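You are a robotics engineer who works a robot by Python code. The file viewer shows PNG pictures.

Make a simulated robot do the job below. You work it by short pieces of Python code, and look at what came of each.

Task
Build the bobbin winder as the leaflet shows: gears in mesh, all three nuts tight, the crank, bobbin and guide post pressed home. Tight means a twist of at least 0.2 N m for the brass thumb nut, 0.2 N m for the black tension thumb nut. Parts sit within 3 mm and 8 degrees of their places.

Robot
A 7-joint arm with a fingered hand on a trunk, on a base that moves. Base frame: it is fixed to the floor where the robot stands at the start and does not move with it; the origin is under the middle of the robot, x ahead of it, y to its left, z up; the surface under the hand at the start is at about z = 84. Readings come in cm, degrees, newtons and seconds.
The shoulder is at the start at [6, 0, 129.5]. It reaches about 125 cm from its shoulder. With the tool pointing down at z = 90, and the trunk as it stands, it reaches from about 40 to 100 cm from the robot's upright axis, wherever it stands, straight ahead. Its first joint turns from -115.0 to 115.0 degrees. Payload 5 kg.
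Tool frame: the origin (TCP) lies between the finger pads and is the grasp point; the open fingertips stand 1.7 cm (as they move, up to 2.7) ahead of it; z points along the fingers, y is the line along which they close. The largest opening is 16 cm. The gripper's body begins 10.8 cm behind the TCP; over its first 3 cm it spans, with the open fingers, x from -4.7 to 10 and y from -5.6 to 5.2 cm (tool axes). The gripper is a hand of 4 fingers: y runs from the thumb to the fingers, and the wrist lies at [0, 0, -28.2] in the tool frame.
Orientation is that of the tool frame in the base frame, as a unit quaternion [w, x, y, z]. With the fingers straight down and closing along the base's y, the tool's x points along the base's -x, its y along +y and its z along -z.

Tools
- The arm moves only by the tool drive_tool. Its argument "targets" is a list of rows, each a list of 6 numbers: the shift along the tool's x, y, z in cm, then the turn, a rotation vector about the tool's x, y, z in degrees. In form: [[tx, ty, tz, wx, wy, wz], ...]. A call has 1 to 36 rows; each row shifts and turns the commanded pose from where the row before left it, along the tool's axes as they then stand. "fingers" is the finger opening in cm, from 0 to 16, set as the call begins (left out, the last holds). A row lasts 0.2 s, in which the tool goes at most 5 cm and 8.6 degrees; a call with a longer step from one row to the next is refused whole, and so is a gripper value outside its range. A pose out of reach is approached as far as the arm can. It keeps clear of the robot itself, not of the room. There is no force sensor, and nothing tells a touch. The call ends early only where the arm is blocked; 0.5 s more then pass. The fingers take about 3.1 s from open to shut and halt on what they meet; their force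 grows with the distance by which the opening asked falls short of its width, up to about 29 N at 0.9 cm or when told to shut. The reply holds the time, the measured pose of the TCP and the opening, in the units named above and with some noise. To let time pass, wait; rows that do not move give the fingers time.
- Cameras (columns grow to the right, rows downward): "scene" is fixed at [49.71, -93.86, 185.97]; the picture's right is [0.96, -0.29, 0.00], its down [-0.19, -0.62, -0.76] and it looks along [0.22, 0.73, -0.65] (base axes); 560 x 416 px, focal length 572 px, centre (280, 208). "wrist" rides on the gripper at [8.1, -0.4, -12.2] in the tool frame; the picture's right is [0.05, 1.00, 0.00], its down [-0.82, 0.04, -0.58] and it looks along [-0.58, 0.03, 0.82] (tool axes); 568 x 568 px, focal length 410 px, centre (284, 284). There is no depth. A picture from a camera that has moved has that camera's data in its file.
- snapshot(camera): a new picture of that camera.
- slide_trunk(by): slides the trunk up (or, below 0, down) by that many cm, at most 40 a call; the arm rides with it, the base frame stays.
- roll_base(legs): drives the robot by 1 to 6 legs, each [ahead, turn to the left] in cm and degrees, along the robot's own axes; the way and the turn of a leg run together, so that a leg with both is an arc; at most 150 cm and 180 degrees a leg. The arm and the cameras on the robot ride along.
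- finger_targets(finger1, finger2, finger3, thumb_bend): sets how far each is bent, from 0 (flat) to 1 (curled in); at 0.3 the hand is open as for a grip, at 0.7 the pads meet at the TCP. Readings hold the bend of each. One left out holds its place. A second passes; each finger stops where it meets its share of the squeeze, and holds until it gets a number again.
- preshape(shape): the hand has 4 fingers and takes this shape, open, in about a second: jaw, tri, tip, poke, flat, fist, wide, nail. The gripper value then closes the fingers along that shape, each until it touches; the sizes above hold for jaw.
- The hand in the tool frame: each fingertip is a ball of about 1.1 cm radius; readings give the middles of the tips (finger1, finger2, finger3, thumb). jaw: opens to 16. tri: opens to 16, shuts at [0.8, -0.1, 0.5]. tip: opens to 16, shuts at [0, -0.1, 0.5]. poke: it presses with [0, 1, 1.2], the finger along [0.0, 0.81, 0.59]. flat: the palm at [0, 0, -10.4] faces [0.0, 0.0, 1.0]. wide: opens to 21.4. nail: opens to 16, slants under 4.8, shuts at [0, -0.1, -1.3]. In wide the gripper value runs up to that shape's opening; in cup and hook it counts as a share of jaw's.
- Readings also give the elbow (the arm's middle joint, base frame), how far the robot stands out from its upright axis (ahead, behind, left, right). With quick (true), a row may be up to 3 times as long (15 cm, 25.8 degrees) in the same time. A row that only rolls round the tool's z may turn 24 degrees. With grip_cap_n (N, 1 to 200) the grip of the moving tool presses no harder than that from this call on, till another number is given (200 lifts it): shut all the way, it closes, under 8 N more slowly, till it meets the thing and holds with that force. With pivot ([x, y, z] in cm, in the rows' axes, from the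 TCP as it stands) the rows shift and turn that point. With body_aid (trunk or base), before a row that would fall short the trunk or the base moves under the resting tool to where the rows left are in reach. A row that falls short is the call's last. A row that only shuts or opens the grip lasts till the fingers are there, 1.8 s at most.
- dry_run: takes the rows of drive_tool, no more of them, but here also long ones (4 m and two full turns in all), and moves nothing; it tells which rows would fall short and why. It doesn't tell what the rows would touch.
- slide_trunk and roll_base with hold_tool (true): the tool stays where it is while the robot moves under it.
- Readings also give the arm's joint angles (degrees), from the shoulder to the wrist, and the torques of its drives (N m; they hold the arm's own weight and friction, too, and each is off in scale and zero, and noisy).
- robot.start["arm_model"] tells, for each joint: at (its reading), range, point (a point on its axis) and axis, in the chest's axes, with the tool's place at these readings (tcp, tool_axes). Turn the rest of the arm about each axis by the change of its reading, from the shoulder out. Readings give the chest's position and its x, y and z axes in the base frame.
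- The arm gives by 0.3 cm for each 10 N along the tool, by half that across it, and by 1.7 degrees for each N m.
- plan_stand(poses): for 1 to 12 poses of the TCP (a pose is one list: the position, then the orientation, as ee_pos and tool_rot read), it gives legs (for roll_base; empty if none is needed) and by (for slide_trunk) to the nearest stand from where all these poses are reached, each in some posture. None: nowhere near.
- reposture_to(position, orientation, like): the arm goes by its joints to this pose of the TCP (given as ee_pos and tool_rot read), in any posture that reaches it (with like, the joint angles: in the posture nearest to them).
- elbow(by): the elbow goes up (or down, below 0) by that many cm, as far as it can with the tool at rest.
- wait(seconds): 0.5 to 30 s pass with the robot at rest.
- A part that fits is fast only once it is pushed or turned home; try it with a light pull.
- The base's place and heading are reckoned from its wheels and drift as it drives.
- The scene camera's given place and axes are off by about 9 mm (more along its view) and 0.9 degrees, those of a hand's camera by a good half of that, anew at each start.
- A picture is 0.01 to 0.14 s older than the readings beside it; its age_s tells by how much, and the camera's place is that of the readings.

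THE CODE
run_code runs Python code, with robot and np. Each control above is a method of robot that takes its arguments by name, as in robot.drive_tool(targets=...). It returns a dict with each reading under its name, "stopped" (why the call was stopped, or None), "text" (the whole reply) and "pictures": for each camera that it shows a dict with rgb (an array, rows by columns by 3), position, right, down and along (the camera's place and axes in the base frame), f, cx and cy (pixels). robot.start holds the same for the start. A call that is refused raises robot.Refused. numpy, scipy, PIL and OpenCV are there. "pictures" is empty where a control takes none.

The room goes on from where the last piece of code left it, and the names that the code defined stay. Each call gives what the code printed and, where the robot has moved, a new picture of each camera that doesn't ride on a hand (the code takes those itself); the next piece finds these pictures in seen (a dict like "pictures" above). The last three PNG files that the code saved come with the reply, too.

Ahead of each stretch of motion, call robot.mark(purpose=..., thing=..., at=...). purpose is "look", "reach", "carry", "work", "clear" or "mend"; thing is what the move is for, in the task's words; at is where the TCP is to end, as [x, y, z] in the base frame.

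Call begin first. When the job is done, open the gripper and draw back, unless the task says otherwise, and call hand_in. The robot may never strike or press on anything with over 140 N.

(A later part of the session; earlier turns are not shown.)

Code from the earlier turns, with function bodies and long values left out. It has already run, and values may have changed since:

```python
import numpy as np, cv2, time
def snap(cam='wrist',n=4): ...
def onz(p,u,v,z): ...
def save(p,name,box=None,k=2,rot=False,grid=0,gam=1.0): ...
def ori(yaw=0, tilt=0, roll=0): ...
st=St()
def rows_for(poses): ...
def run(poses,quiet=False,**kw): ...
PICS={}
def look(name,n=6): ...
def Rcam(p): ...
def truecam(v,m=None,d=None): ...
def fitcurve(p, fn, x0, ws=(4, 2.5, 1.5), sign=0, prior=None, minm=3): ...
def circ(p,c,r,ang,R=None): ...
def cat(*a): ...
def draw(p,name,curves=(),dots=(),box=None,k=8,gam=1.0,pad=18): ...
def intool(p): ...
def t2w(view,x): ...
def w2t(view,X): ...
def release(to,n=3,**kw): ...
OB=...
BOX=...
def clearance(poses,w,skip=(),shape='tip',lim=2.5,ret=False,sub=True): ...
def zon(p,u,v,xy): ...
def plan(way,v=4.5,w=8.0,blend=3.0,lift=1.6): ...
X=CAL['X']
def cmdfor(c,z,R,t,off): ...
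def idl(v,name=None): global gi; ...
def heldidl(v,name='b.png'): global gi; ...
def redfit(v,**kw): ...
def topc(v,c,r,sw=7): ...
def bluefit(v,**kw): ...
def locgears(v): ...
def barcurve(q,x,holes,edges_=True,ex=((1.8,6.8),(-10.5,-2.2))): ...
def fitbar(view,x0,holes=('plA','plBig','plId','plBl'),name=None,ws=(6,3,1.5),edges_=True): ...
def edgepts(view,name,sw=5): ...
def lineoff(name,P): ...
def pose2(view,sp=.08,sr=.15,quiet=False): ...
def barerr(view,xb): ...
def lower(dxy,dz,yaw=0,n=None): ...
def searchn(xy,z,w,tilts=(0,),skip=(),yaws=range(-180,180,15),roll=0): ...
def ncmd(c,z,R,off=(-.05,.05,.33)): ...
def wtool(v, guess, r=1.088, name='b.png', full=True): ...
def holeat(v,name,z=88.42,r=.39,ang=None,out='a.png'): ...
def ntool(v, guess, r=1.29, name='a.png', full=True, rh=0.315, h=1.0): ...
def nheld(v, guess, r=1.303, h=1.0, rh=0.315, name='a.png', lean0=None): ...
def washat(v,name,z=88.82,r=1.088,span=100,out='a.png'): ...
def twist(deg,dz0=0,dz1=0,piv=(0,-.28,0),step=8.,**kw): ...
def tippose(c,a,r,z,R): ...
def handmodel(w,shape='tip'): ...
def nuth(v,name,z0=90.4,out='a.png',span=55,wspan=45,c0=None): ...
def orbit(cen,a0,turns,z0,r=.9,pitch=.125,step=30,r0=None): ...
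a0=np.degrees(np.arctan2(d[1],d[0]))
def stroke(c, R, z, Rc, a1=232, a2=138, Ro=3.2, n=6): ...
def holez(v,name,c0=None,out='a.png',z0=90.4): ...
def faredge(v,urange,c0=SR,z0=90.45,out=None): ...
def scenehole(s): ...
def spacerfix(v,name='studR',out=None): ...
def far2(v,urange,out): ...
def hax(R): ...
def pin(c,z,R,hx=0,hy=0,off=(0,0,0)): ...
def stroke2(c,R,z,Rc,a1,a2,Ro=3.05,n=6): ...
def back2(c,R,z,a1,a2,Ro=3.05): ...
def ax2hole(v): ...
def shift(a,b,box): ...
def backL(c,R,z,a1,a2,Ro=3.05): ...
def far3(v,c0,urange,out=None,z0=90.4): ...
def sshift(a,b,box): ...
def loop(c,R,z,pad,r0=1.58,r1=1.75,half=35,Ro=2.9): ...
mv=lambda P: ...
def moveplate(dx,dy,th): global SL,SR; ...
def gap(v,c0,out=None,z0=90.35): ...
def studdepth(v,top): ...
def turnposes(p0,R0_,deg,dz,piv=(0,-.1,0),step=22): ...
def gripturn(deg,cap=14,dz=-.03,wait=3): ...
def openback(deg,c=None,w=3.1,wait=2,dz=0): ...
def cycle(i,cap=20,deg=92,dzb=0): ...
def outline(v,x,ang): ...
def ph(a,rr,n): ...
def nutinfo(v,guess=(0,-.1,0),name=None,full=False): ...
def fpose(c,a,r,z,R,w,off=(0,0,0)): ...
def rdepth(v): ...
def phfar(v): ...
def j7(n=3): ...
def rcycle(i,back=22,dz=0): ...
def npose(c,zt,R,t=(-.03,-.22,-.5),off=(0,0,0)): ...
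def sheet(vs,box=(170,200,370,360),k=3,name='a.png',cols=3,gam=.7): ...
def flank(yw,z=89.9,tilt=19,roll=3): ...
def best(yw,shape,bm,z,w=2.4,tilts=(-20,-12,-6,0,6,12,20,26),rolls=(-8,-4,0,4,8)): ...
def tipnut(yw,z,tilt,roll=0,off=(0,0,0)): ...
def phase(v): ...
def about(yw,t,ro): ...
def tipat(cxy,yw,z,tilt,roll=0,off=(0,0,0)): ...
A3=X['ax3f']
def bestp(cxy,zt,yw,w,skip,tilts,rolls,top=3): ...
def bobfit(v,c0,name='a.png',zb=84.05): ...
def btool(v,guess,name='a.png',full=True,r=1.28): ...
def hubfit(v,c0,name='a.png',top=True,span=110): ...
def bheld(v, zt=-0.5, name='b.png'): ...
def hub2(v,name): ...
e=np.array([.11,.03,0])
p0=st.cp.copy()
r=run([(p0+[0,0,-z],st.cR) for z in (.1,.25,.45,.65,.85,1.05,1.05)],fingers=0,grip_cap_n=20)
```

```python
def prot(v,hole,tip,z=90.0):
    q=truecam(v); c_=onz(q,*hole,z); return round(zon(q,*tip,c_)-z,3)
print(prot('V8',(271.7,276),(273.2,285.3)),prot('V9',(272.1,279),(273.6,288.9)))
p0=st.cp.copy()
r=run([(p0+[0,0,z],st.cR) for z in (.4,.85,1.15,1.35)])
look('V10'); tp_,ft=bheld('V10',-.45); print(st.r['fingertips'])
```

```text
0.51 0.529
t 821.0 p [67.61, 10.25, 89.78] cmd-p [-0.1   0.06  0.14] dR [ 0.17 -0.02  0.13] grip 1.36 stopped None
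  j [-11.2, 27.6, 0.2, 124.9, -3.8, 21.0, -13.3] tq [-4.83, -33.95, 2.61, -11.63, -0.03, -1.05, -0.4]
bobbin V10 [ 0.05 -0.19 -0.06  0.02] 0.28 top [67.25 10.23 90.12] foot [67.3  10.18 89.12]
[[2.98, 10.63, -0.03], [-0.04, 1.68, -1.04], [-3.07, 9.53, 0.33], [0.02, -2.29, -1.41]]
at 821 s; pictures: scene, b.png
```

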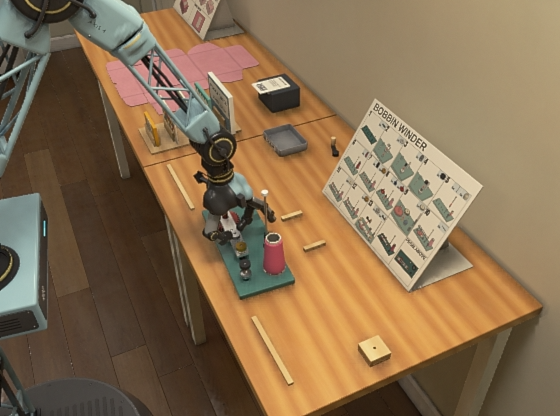

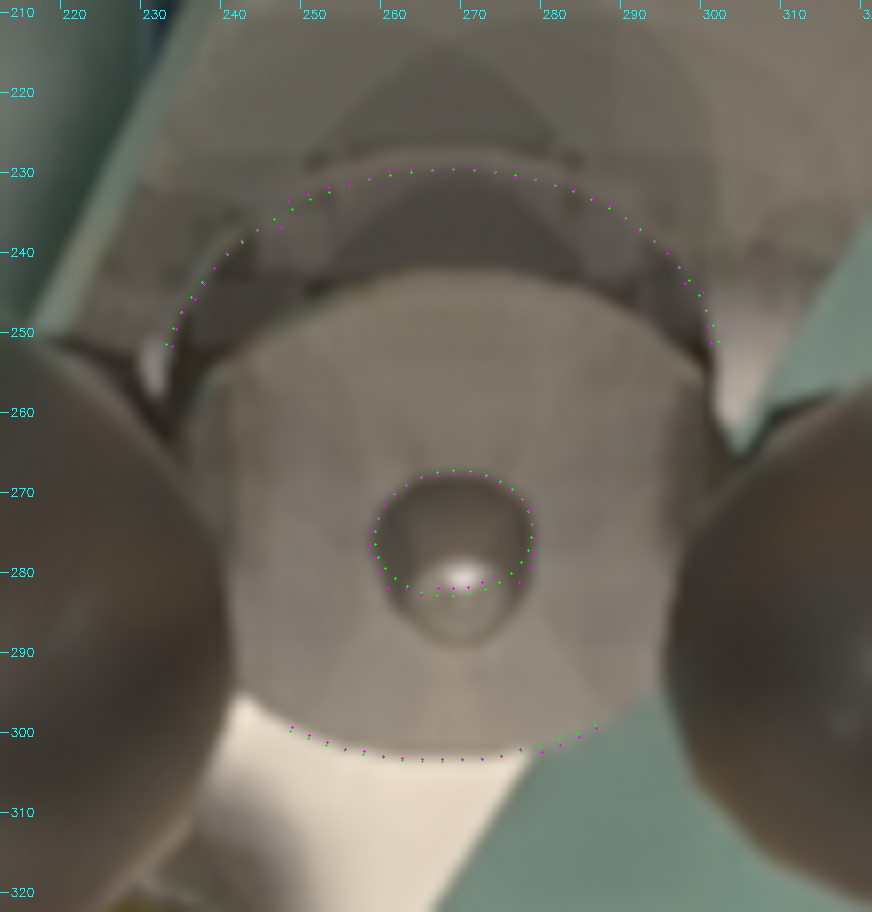

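```python
p0=st.cp.copy()
r=run([(p0+[0,0,z],st.cR) for z in (.12,.22)])
look('V11'); tp_,ft=bheld('V11',-.4); print(st.r['fingertips'])
```

```text
t 821.5 p [67.63, 10.26, 89.83] cmd-p [-0.12  0.05  0.31] dR [ 0.17 -0.02  0.13] grip 1.32 stopped None
  j [-11.2, 27.6, 0.2, 124.9, -3.8, 21.1, -13.3] tq [-4.44, -36.01, 1.77, -12.3, 0.1, -0.79, -0.63]
bobbin V11 [ 0.02 -0.14 -0.05 -0.  ] 0.26 top [67.32 10.23 90.12] foot [67.34 10.18 89.12]
[[3.0, 10.76, -0.1], [-0.01, 1.69, -1.05], [-2.95, 9.37, 0.46], [0.02, -2.29, -1.41]]
at 822 s; pictures: scene, b.png
```

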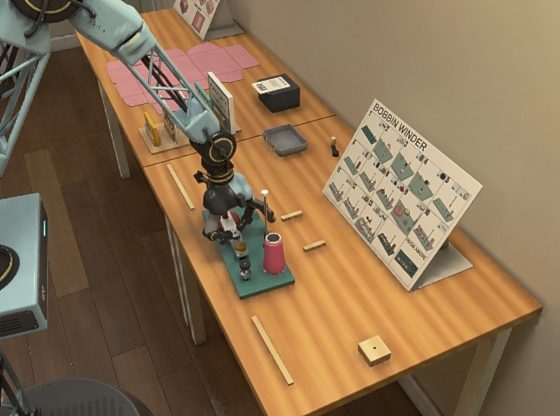

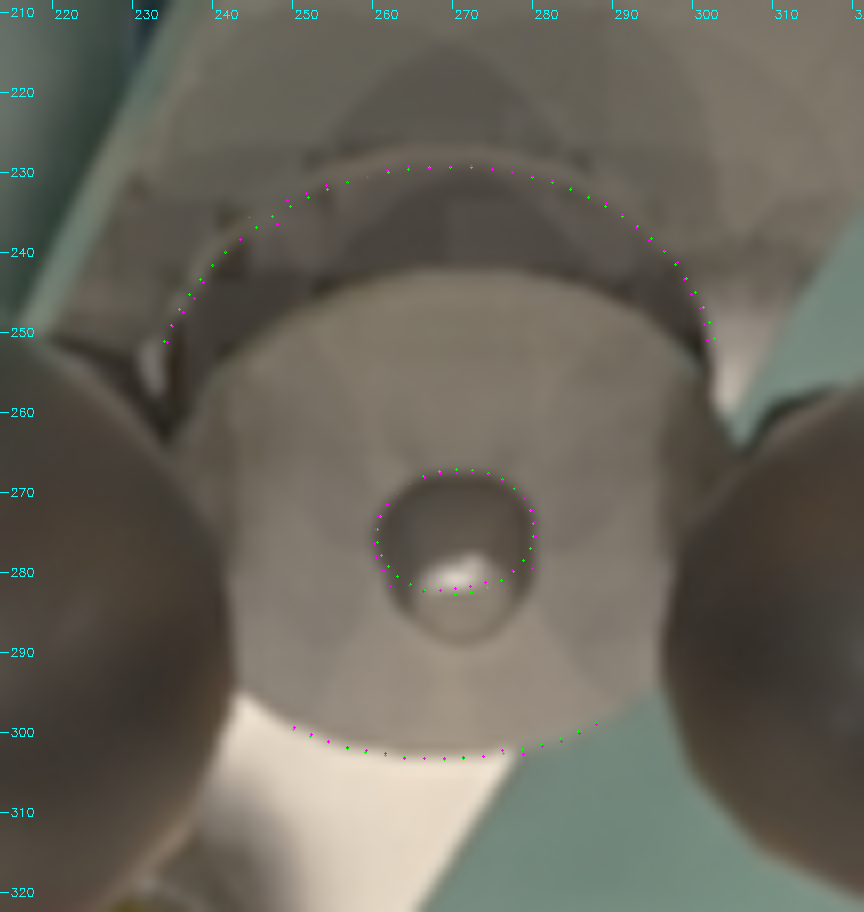

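```python
q=truecam('A0')
for nm,(u,v),z in [('edge a',(510,1051),84.05),('edge b',(1130,1010),84.05),('stand a',(576,990),84.1),('stand b',(522,760),84.1),('stand c',(510,992),84.1),('tray far-left',(918,840),86.7),('tray far-right',(1172,826),86.7),('tray near-left',(917,668),86.7)]:
    print(nm,np.round(onz(q,u/2.5-.3,v/2.5-.3,z),1))
S=snap('scene',8); save(S,'a.png',k=3,grid=20,gam=.8); PICS['S2']=S
save(PICS['I1'],'b.png',k=2,grid=50,gam=.7)
save(PICS['I6'],'c.png',(340,490,460,568),10,grid=5,gam=.7)
```

```text
edge a [122.1  23.8  84. ]
edge b [115.8  64.5  84. ]
stand a [115.6  28.4  84.1]
stand b [97.  25.9 84.1]
stand c [116.   24.2  84.1]
tray far-left [99.2 47.2 86.7]
tray far-right [97.6 60.5 86.7]
tray near-left [88.4 45.3 86.7]
at 822 s; pictures: a.png, b.png, c.png
```

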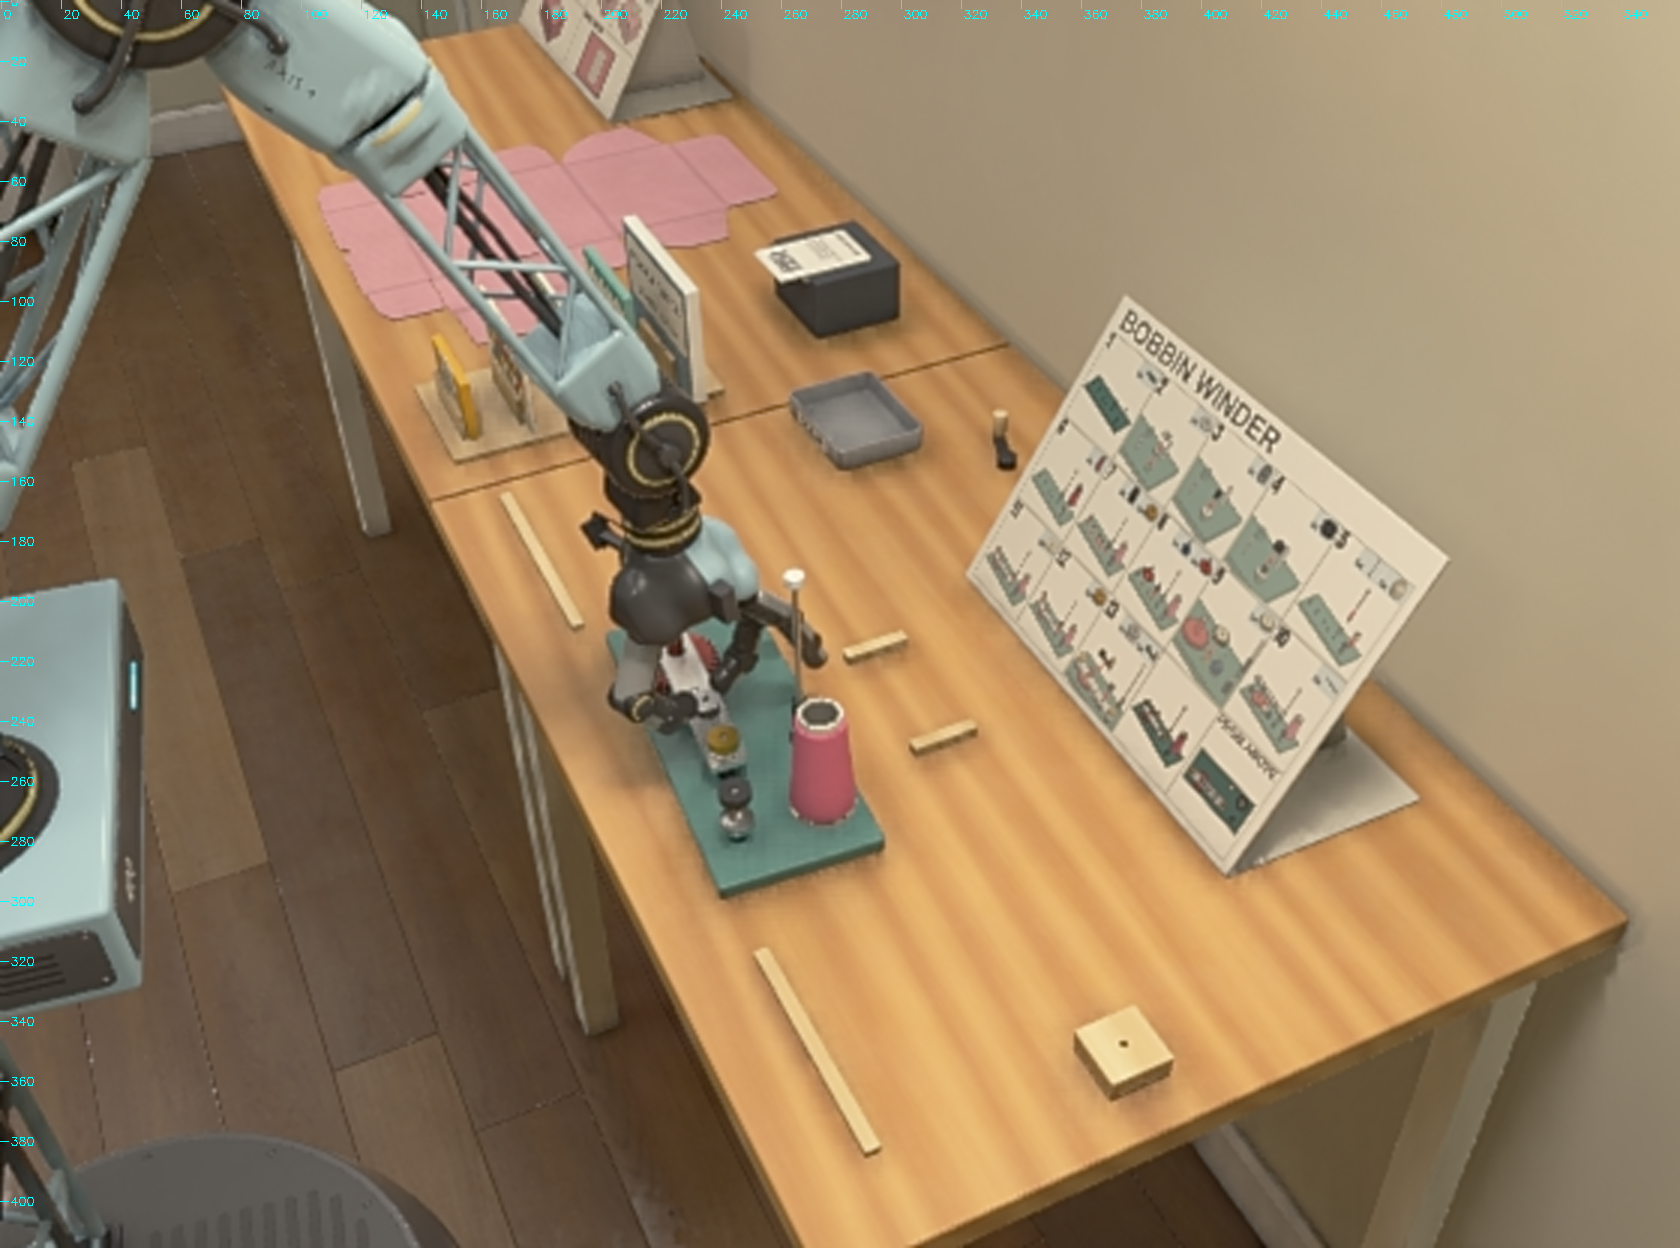

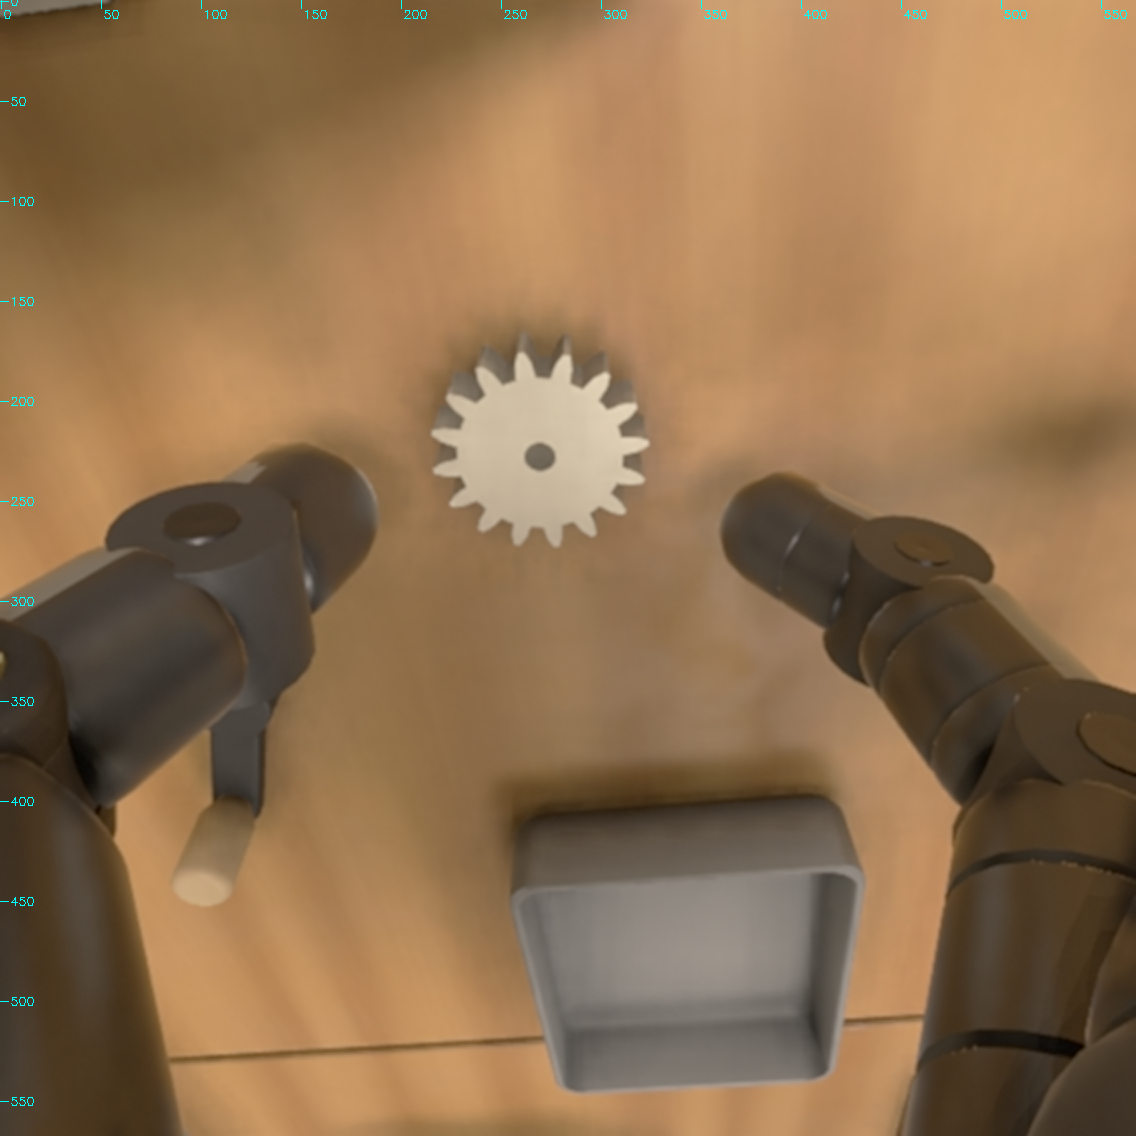

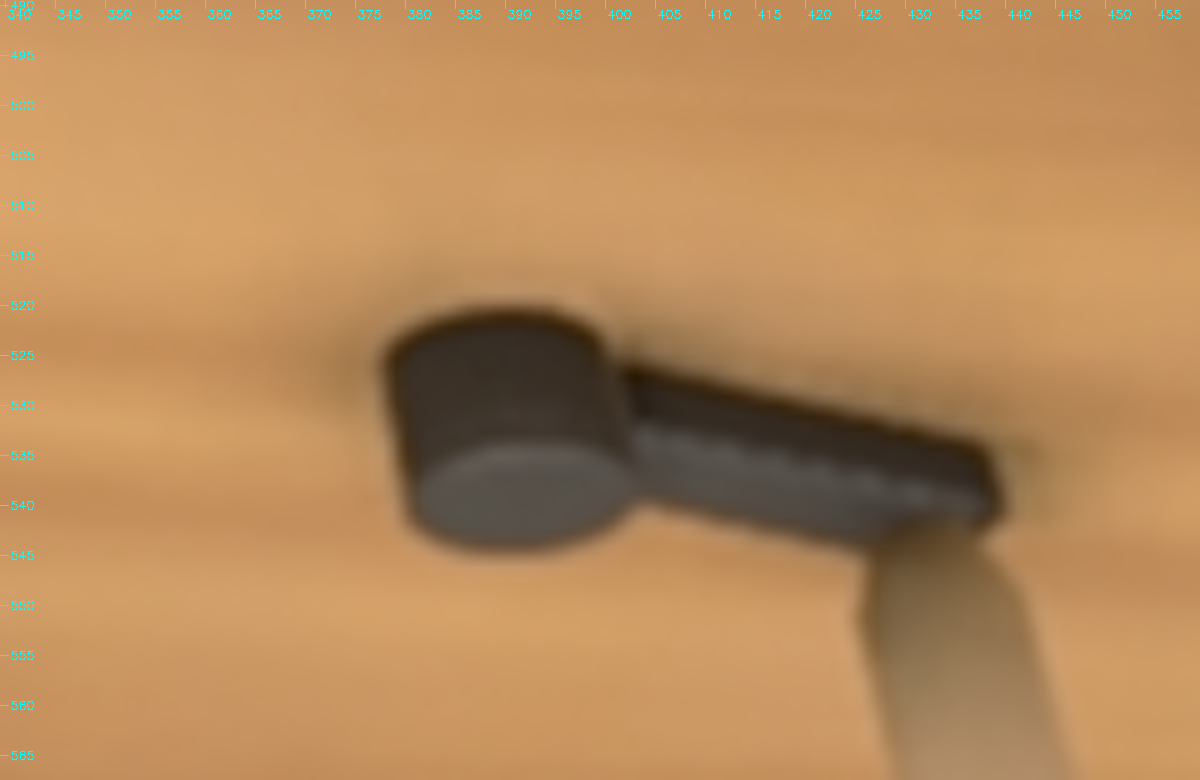

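```python
q=truecam('I6')
fn=lambda x:cat(circ(q,np.array([x[0],x[1],x[2]]),x[3],a0+np.r_[np.arange(-70,71,10),180+np.arange(-50,51,10)]),circ(q,np.array([x[0],x[1],84.05]),x[3],a0+np.arange(-70,71,10)))
c0=onz(q,391.5,539,85.3); a0=np.degrees(np.arctan2(*(q['position']-c0)[1::-1]))
x,E,res=fitcurve(q,fn,[*c0,1.0],ws=(3,2,1.5)); print('hub',np.round(x,2),res)
f1=onz(q,402.5,526,84.05); f2=onz(q,438,534,84.05); print(f1,f2,'arm top',zon(q,403.5,532.5,f1),zon(q,439.8,540.5,f2),np.degrees(np.arctan2(*(f2-f1)[1::-1])))
for v,uv in (('A0',(320.9,361.8)),):
    print(v,onz(truecam(v),*uv,x[2]))
q1=truecam('I1'); print([np.round(onz(q1,u,v,84.7),2) for u,v in ((105,375),(131,375),(106,398),(130,400))], onz(q1,101,443.5,87.5))
HB=np.array([106.1,41.7,x[2]])
BOX['carm']=([106.85,44.35],[2.6,.55],74,84.7); BOX['wall']=([131,35],[10.6,80],8.8,300); BOX['stand']=([107,17],[9.7,10],8,84.4)
BOX['tray']=([93.4,52.9],[5.5,6.8],8,86.7)
CT=(-.03,-.2,-.5)
for yw in (-120,-130,-138,-146,-155):
    for t,ro in [(-20,8),(-22,9),(-18,11)]:
        R=ori(yw,t,ro); p_,_=npose(HB,HB[2],R,CT); w=p_+R.apply([0,0,-28.2])
        o=clearance([(p_,R)],2.7,skip=('hub',),shape='nail',lim=2.5,ret=True)
        print(yw,t,ro,'reach',round(np.linalg.norm(w-[13.3,0,114.45]),1),[(n,*v[:2]) for v,n in o])
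```

```text
hub [106.75  41.93  85.23   1.1 ] 0.1304060181257157
[106.49  43.18  84.05] [107.26  47.12  84.05] arm top 84.60906419712087 84.61872548541608 79.06866754226908
A0 [105.99  41.9   85.23]
[array([107.73,  44.24,  84.7 ]), array([106.29,  44.19,  84.7 ]), array([108.09,  46.2 ,  84.7 ]), array([106.72,  46.33,  84.7 ])] [107.41  46.41  87.5 ]
-120 -20 8 reach 92.1 [('table', -0.59, 'idle'), ('carm', 0.96, 'ttip'), ('wall', 1.04, 'idle'), ('tray', 1.31, 'thumb')]
-120 -22 9 reach 91.1 [('table', -0.54, 'idle'), ('carm', 0.95, 'ttip'), ('wall', 1.2, 'idle'), ('tray', 1.28, 'thumb')]
-120 -18 11 reach 92.0 [('table', -0.01, 'idle'), ('carm', 0.91, 'ttip'), ('tray', 1.0, 'thumb'), ('wall', 1.21, 'idle')]
-130 -20 8 reach 91.8 [('table', -0.59, 'idle'), ('tray', 0.54, 'thumb'), ('carm', 0.86, 'ttip'), ('wall', 2.28, 'idle')]
-130 -22 9 reach 90.8 [('table', -0.54, 'idle'), ('tray', 0.45, 'thumb'), ('carm', 0.84, 'ttip'), ('wall', 2.47, 'idle')]
-130 -18 11 reach 92.0 [('table', -0.01, 'idle'), ('tray', 0.18, 'thumb'), ('carm', 0.8, 'ttip'), ('wall', 2.44, 'idle')]
-138 -20 8 reach 91.8 [('table', -0.59, 'idle'), ('tray', 0.28, 'thumb'), ('carm', 0.73, 'ttip'), ('stand', 2.14, 'idle'), ('handle', 2.22, 'ttip')]
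-138 -22 9 reach 90.8 [('table', -0.54, 'idle'), ('tray', 0.15, 'thumb'), ('carm', 0.71, 'ttip'), ('stand', 2.17, 'idle'), ('handle', 2.22, 'ttip')]
-138 -18 11 reach 92.3 [('table', -0.01, 'idle'), ('tray', -0.0, 'thumb'), ('carm', 0.66, 'ttip'), ('handle', 2.16, 'ttip')]
-146 -20 8 reach 92.0 [('table', -0.59, 'idle'), ('tray', 0.54, 'thumb'), ('carm', 0.57, 'ttip'), ('handle', 1.8, 'ttip'), ('stand', 1.86, 'idle')]
-146 -22 9 reach 91.1 [('table', -0.54, 'idle'), ('tray', 0.38, 'thumb'), ('carm', 0.55, 'ttip'), ('handle', 1.8, 'ttip'), ('stand', 1.91, 'idle')]
-146 -18 11 reach 92.7 [('table', -0.01, 'idle'), ('tray', 0.4, 'thumb'), ('carm', 0.48, 'ttip'), ('handle', 1.73, 'ttip')]
-155 -20 8 reach 92.5 [('table', -0.59, 'idle'), ('carm', 0.36, 'ttip'), ('tray', 1.25, 'thumb'), ('handle', 1.25, 'ttip'), ('stand', 1.76, 'idle')]
-155 -22 9 reach 91.6 [('table', -0.54, 'idle'), ('carm', 0.33, 'ttip'), ('tray', 1.11, 'thumb'), ('handle', 1.24, 'ttip'), ('stand', 1.82, 'idle')]
-155 -18 11 reach 93.5 [('table', -0.01, 'idle'), ('carm', 0.26, 'ttip'), ('handle', 1.16, 'ttip'), ('tray', 1.22, 'thumb'), ('stand', 2.41, 'idle')]
at 822 s; pictures: none, as the robot has not moved
```

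```python
OB['bobbin']=(A3[0],A3[1],1.29,90.02); OB['blue']=(A3[0],A3[1],.32,90.56)
HB=np.array([106.2,41.8,85.25]); OB['hub']=(106.2,41.8,1.1,85.25); BOX['carm']=([106.85,44.4],[2.6,.7],76,84.62)
RC=ori(-126,-19.5,9.5); CT=np.array([.1,-.25,-.6])
pcr=npose(HB,HB[2]+3.2,RC,CT,off=(-.1,.1,.15))[0]
sv=(st.cp.copy(),st.cR); p_rel=st.cp+[0,0,-.28]; st.cp=p_rel.copy()
way=[(p_rel+[-.2,.8,4.5],None),(np.array([72,19,97.]),ori(-66,0,6)),(np.array([88,32,97.]),ori(-98,-10,8)),(np.array([101,41,94.5]),ori(-121,-18,9.5)),(pcr+[-.6,0,2.2],RC),(pcr,RC)]
ps=plan(way,v=4.0,w=8,lift=1.2,blend=2.5); o=clearance(ps,3.1,shape='nail',skip=('bobbin',),lim=2.5,ret=True); print(o,len(ps))
st.cp,st.cR=sv
A1=X['ax1f']; RD=ori(-126+198.4,-19.5,9.5)
fin=npose(HB,HB[2],RC,CT)
mid=[(np.array([100,40,96.]),ori(-110,-19.5,9.5)),(np.array([88,35,99.]),ori(-50,-19.5,9.5)),(np.array([76,29,99.]),ori(10,-19.5,9.5)),(np.array([69,23,97.]),ori(60,-19.5,9.5)),npose(A1,94,RD,CT),npose(A1,92.1,RD,CT)]
print(robot.dry_run(targets=rows_for([(p_rel,st.cR)]+ps+[fin]+mid))['text'])
clearance([fin],2.9,skip=('hub',),shape='nail',lim=2.5)
clearance(mid[-2:],2.9,skip=('red',),shape='nail',lim=4)
```

```text
[((0.47, 'idle', 12), 'leaflet'), ((1.36, 'ttip', 0), 'blue'), ((1.54, 'idle', 2), 'knob'), ((1.57, 'idle', 0), 'post'), ((1.84, 'idle', 17), 'wall'), ((1.92, 'ttip', 0), 'bridge'), ((2.11, 'ttip', 0), 'nutR'), ((2.21, 'ttip', 0), 'blueH'), ((2.26, 'ttip', 17), 'tray')] 18
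every row is in reach
fingertips at the last pose, as now bent (base frame): [[55.6, 20.1, 94.2], [65.1, 19.8, 92.6], [58.5, 24.8, 91.4], [68.8, 18.6, 92.4]]
clear 1 [('table', -0.44, 'idle', 0), ('tray', 0.57, 'thumb', 0), ('carm', 0.77, 'ttip', 0), ('wall', 1.76, 'idle', 0)]
clear 2 [('bridge', 2.83, 'ttip', 1), ('ax1', 3.26, 'ttip', 1), ('nutL', 3.29, 'ftip', 1), ('redG', 3.45, 'ttip', 1)]
at 822 s; pictures: scene
```

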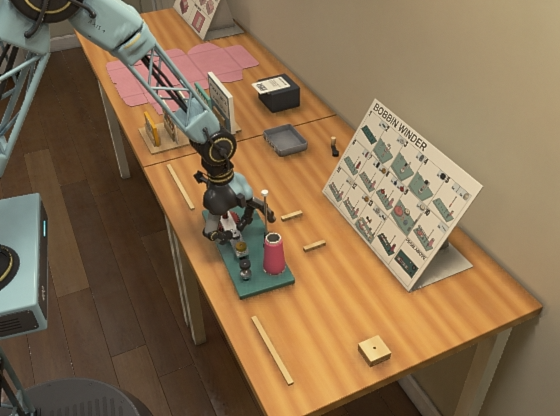

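```python
robot.mark(purpose='clear',thing='bobbin',at=[float(v) for v in p_rel+[-.2,.8,4.5]])
r=run([(p_rel,st.cR)],fingers=3.15,quiet=True)
if r['grip_width']<3.0: r=release(3.15,1)
print(r['grip_width']); look('V12',4)
way=[(p_rel+[-.2,.8,4.5],None),(np.array([71.5,20,97.]),ori(-66,0,6)),(np.array([85,37,97.]),ori(-96,-10,8)),(np.array([100,43.5,94.5]),ori(-119,-18,9.5)),(pcr+[-.6,.2,2.2],RC),(pcr,RC)]
ps=plan(way,v=4.0,w=8,lift=1.2,blend=2.5); o=clearance(ps,3.1,shape='nail',skip=('bobbin',),lim=3.5,ret=True); print(o,len(ps)); assert o[0][0][0]>1.2
robot.mark(purpose='reach',thing='crank',at=[float(v) for v in fin[0]])
run(ps[:4],quiet=True) if 0 else None
run(ps,grip_cap_n=8,fingers=3.15)
look('W2'); save(PICS['W2'],'a.png',k=2,grid=50,gam=.8); save(PICS['V12'],'b.png',(200,200,340,330),6,gam=.7)
```

```text
3.09
[((1.36, 'ttip', 0), 'blue'), ((1.54, 'idle', 2), 'knob'), ((1.57, 'idle', 0), 'post'), ((1.84, 'idle', 18), 'wall'), ((1.92, 'ttip', 0), 'bridge'), ((2.11, 'ttip', 0), 'nutR'), ((2.21, 'ttip', 0), 'blueH'), ((2.26, 'ttip', 18), 'tray'), ((2.75, 'ttip', 0), 'blueG'), ((2.78, 'ttip', 18), 'hub'), ((2.9, 'ttip', 18), 'handle'), ((2.91, 'idle', 18), 'table'), ((3.0, 'ttip', 0), 'wwR'), ((3.05, 'ttip', 0), 'ax3'), ((3.14, 'ttip', 0), 'studR'), ((3.23, 'ftip', 0), 'idlerG'), ((3.4, 'idle', 0), 'sleeve'), ((3.46, 'ttip', 18), 'carm')] 19
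t 827.6 p [106.54, 41.72, 87.87] cmd-p [-0.11  0.05  0.18] dR [ 0.32 -0.04 -0.25] grip 3.09 stopped None
  j [-28.4, 68.7, -12.2, 45.8, 16.6, 45.2, 53.8] tq [-3.8, -58.03, -1.41, -16.21, -0.05, -0.91, -0.46]
at 828 s; pictures: scene, a.png, b.png
```

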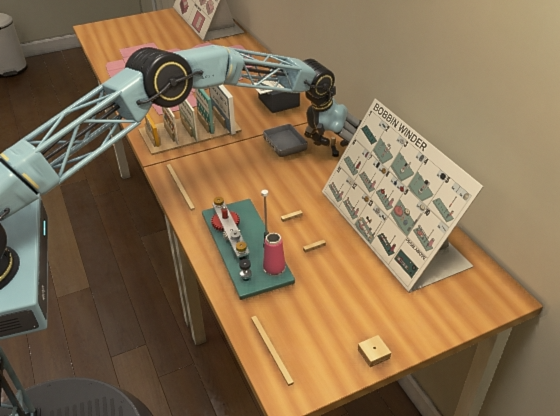

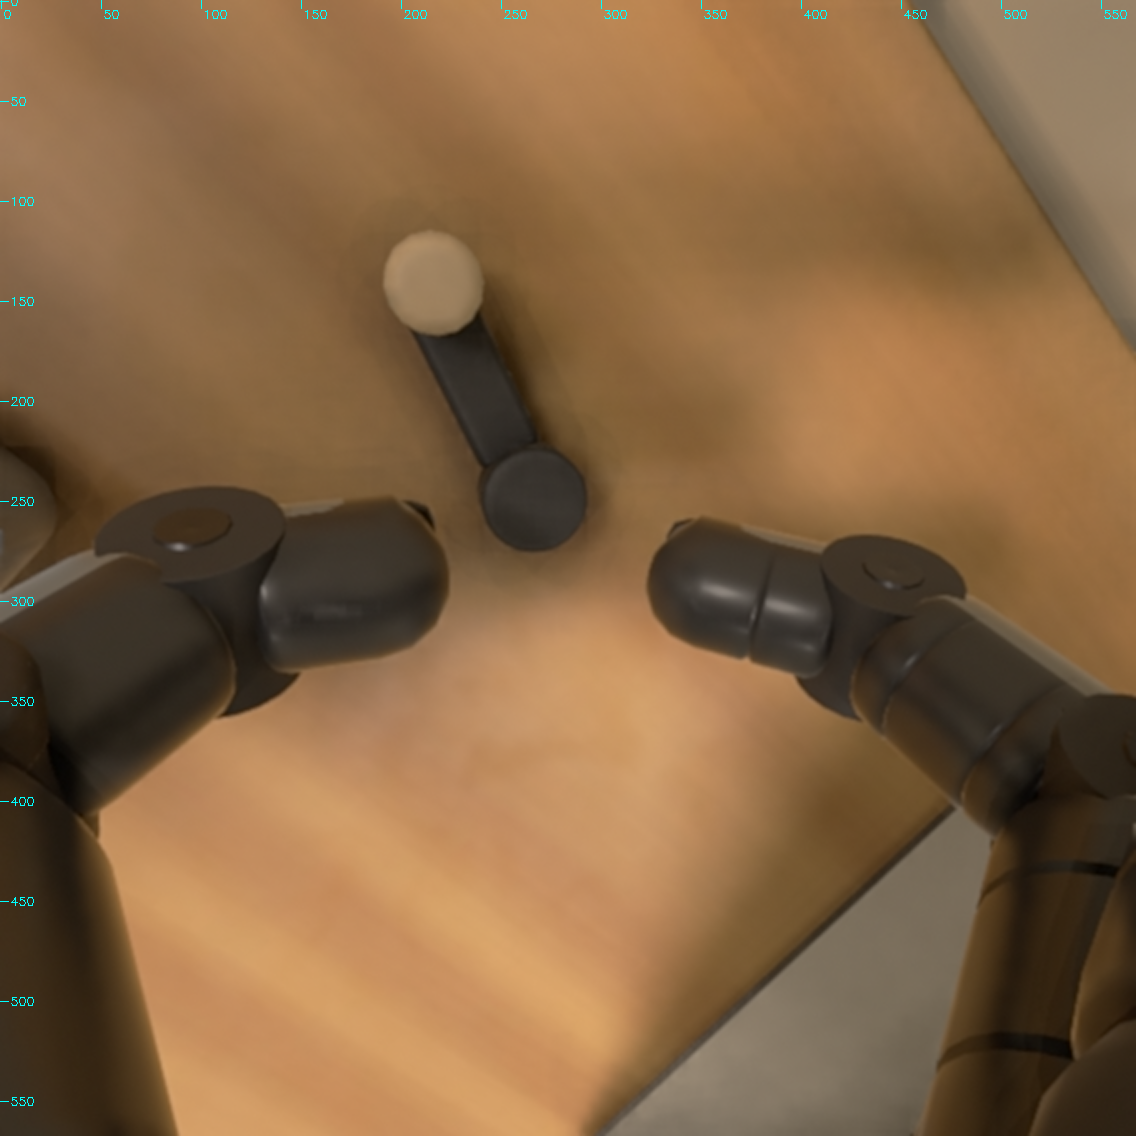

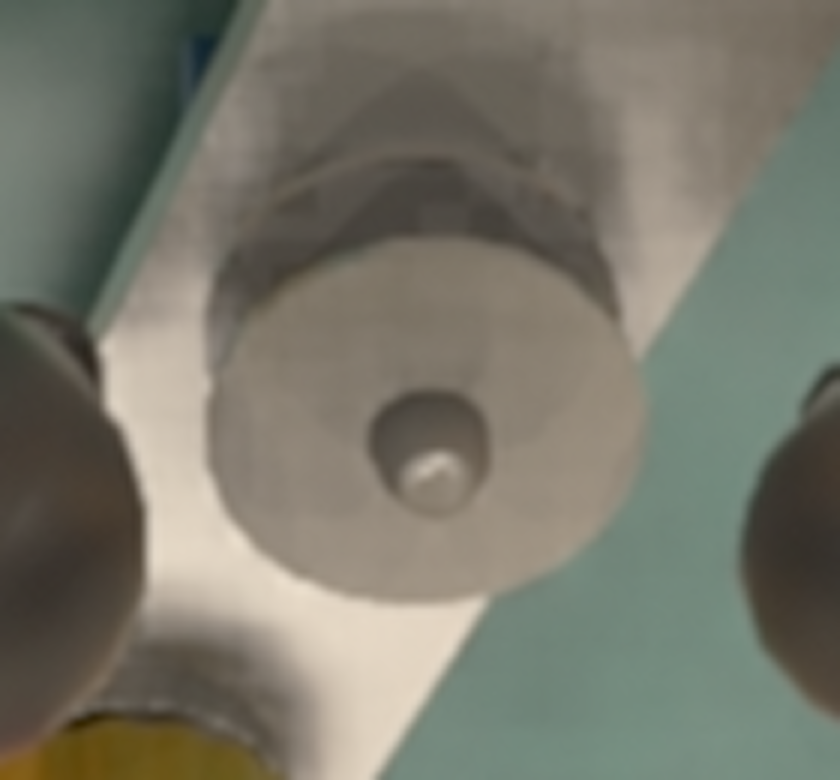

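```python
q=truecam('W2'); c0=onz(q,267,249,85.25); a0=np.degrees(np.arctan2(*(q['position']-c0)[1::-1]))
fn=lambda x:circ(q,np.array([x[0],x[1],85.25]),x[2],a0+np.arange(70,291,5))
x,E,res=fitcurve(q,fn,[*c0[:2],1.05],ws=(4,2,1.5)); print('hub',np.round(x,3),res)
h0=onz(q,216.5,140.5,87.5); fn2=lambda y:circ(q,np.array([y[0],y[1],87.5]),y[2],np.arange(0,360,8))
y,E2,res=fitcurve(q,fn2,[*h0[:2],.85],ws=(4,2,1.5)); print('handle',np.round(y,3),res,np.linalg.norm(y[:2]-x[:2]),np.degrees(np.arctan2(*(y[:2]-x[:2])[1::-1])))
draw(q,'a.png',[fn(x)[0],fn2(y)[0]],[E,E2],k=6,pad=15,gam=.55)
print('tray corner',onz(q,26,258,86.7), 'table edge',onz(q,461,15,84.05),onz(q,567,178,84.05))
HB=np.r_[x[:2],85.25]; RH=x[2]; print(w2t('W2',HB))
```

```text
hub [106.58  41.89   1.08] 0.08019813923938013
handle [107.41  46.28   0.78] 0.1401191973512134 4.464651080675491 79.2559181238377
tray corner [100.    47.08  86.7 ] table edge [118.62  44.47  84.05] [120.02  35.48  84.05]
[-0.67 -0.32  2.43]
at 828 s; pictures: a.png
```

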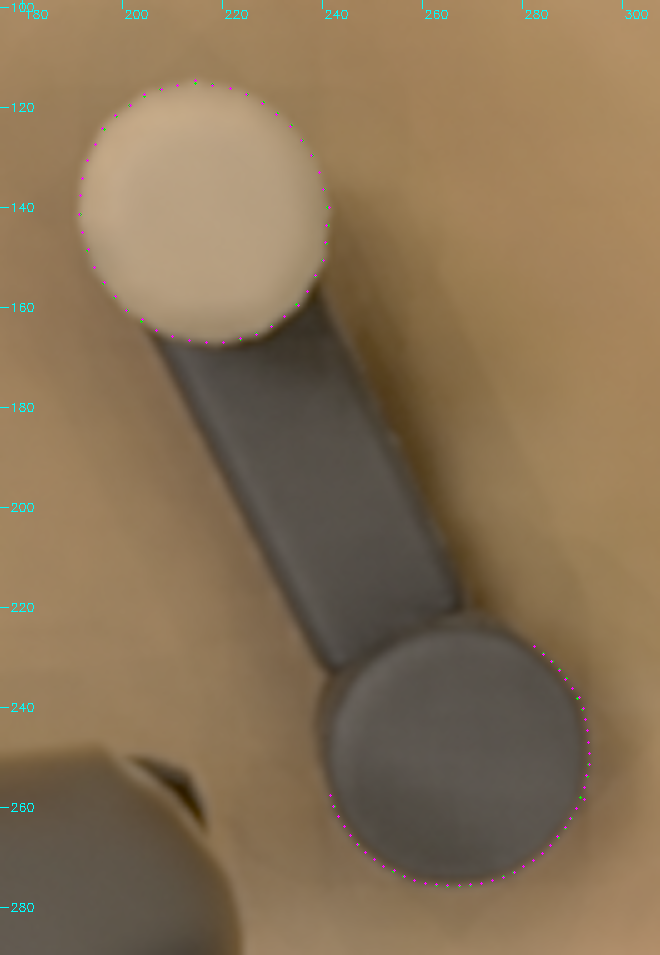

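```python
BOX['tray']=([93.9,53.0],[5.5,6.8],8,86.7); BOX['carm']=([107.05,44.4],[2.6,.65],79.3,84.62); OB['hub']=(*HB[:2],1.08,85.25); OB['handle']=(107.41,46.28,.8,87.5)
for yw in (-126,-123,-121): clearance([npose(HB,85.25,ori(yw,-19.5,9.5),CT)],3.0,skip=('hub',),shape='nail',lim=2.5)
RC=ori(-123,-19.5,9.5)
tp=HB-RC.apply(CT); dd=tp-st.p; print(dd)
lower(dd[:2]*.85,dd[2]+.2,yaw=3)
def ctool(v,guess,name='a.png',a=(70,291),hw=None):
    q=intool(PICS[v]); Rl=(Rcam(truecam(v))*Rcam(q).inv()).inv(); a0=np.degrees(np.arctan2(*Rl.inv().apply([1,0,0])[1::-1]))
    ang=a0+np.arange(a[0],a[1],4)
    fn=lambda x:circ(q,x,RH,ang,Rl)
    x,E,res=fitcurve(q,fn,guess,ws=(6,3,1.5),prior=lambda x:[(x[2]-guess[2])*3]); print('hub',v,'tool',np.round(x,2),'res',round(res,2),'world',np.round(t2w(v,x),2))
    if name: draw(q,name,[fn(x)[0]],[E],k=5,pad=60,gam=.55)
    return x
look('W3'); x=ctool('W3',w2t('W3',HB)); print(np.round(st.p+st.R.apply(np.array(st.r['fingertips'])),2).tolist()); save(PICS['W3'],'b.png',k=2,gam=.7)
```

```text
clear 1 [('table', -0.44, 'idle', 0), ('tray', 0.53, 'thumb', 0), ('carm', 0.8, 'ttip', 0), ('wall', 1.37, 'idle', 0), ('handle', 2.26, 'ttip', 0)]
clear 1 [('table', -0.44, 'idle', 0), ('tray', 0.8, 'thumb', 0), ('carm', 0.84, 'ttip', 0), ('wall', 1.0, 'idle', 0), ('handle', 2.4, 'ttip', 0)]
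clear 1 [('table', -0.44, 'idle', 0), ('wall', 0.76, 'idle', 0), ('carm', 0.86, 'ttip', 0), ('tray', 0.98, 'thumb', 0), ('handle', 2.48, 'ttip', 0)]
[ 0.38  0.06 -3.17]
t 829.3 p [106.84, 41.72, 84.84] cmd-p [-0.09  0.1   0.24] dR [0.46 0.07 0.02] grip 3.09 stopped None
  j [-27.3, 71.3, -10.7, 44.1, 16.6, 44.3, 50.4] tq [-4.64, -59.5, -1.29, -16.28, 0.01, -0.79, -0.54]
hub W3 tool [-0.1  -0.18 -0.1 ] res 0.18 world [106.64  41.75  84.86]
[[117.69, 36.73, 88.95], [108.57, 40.0, 86.29], [114.63, 31.9, 87.0], [104.14, 43.09, 85.65]]
at 829 s; pictures: scene, a.png, b.png
```

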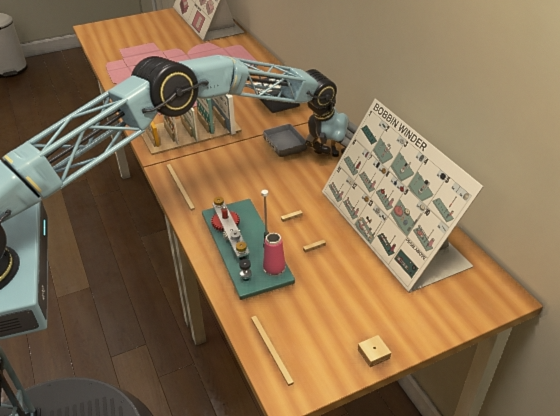

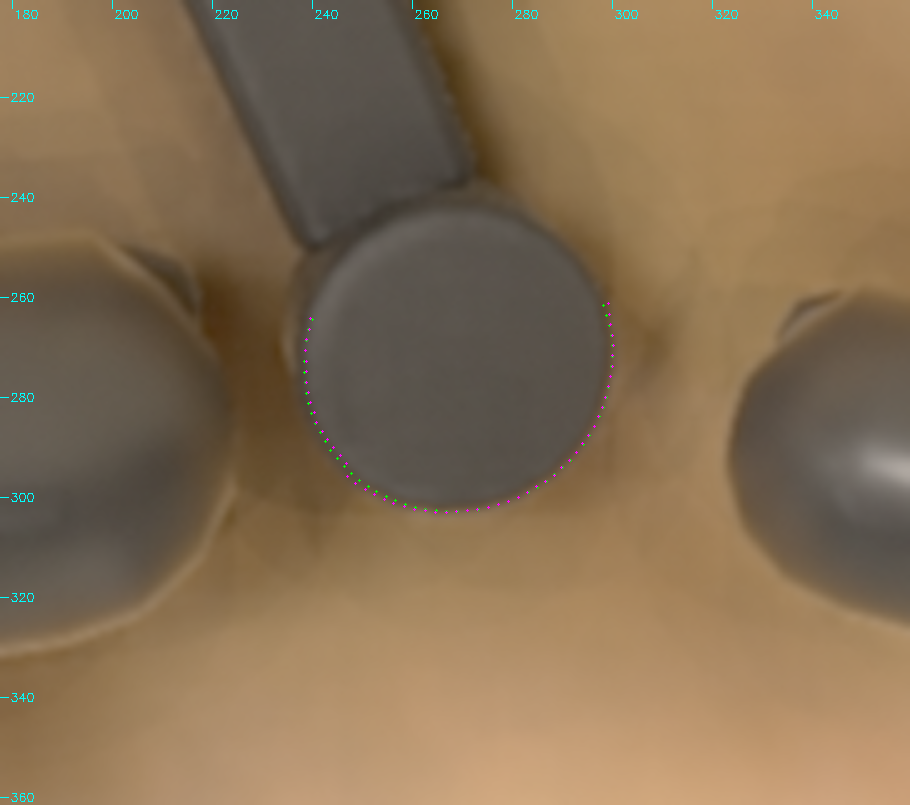

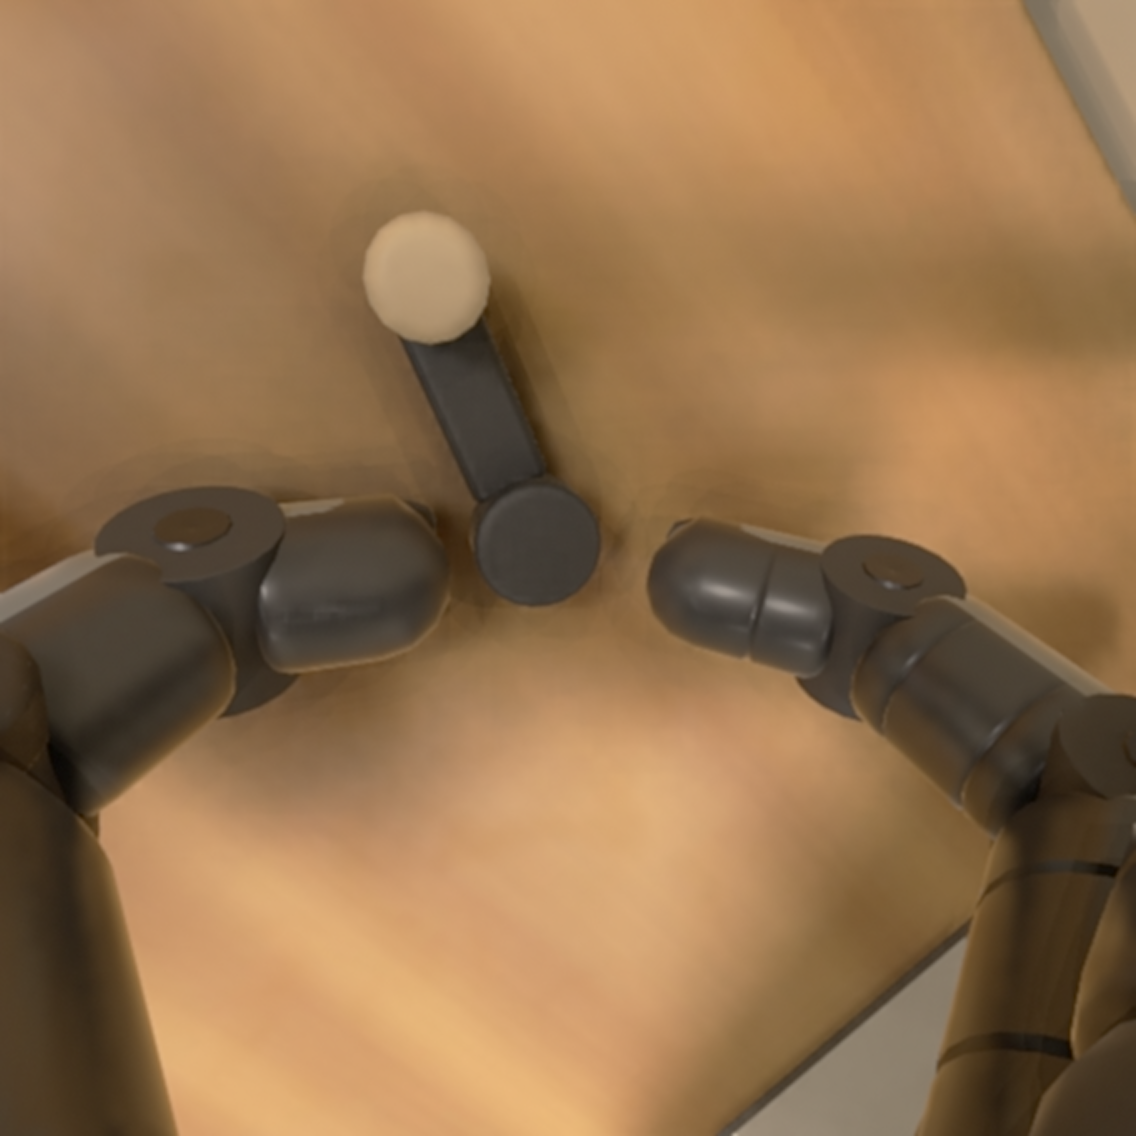

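```python
pc=st.cp+[0,0,-.15]
r=run([(pc,st.cR)]*3,fingers=0,grip_cap_n=9); print(r['fingertips'])
look('W4',4)
robot.mark(purpose='carry',thing='crank',at=[float(A1[0]),float(A1[1]),91.7])
r=run([(pc+[0,0,z],st.cR) for z in (.5,1.2,1.7)]); print(r['fingertips'])
look('W5',4); sheet(['W3','W4','W5'],box=(160,90,350,340),k=3,gam=.6)
```

```text
t 830.3 p [106.9, 41.83, 84.81] cmd-p [-0.15 -0.01  0.12] dR [0.46 0.07 0.02] grip 1.23 stopped None
  j [-27.3, 71.4, -10.7, 44.0, 16.6, 44.3, 50.4] tq [-3.17, -57.73, -1.33, -16.16, 0.06, -0.82, -0.66]
[[2.93, 11.99, -1.08], [0.04, 1.58, -1.07], [-3.06, 12.26, -1.17], [-0.01, -2.2, -1.27]]
t 831.4 p [106.87, 41.65, 86.48] cmd-p [-0.12  0.17  0.15] dR [0.46 0.07 0.02] grip 1.09 stopped None
  j [-27.3, 70.3, -10.7, 44.4, 16.4, 45.1, 50.5] tq [-3.22, -59.04, -1.48, -16.26, 0.08, -0.94, -0.59]
[[3.01, 10.7, -0.15], [0.01, 1.53, -1.14], [-2.98, 10.73, -0.1], [0.02, -2.23, -1.4]]
at 831 s; pictures: scene, a.png
```

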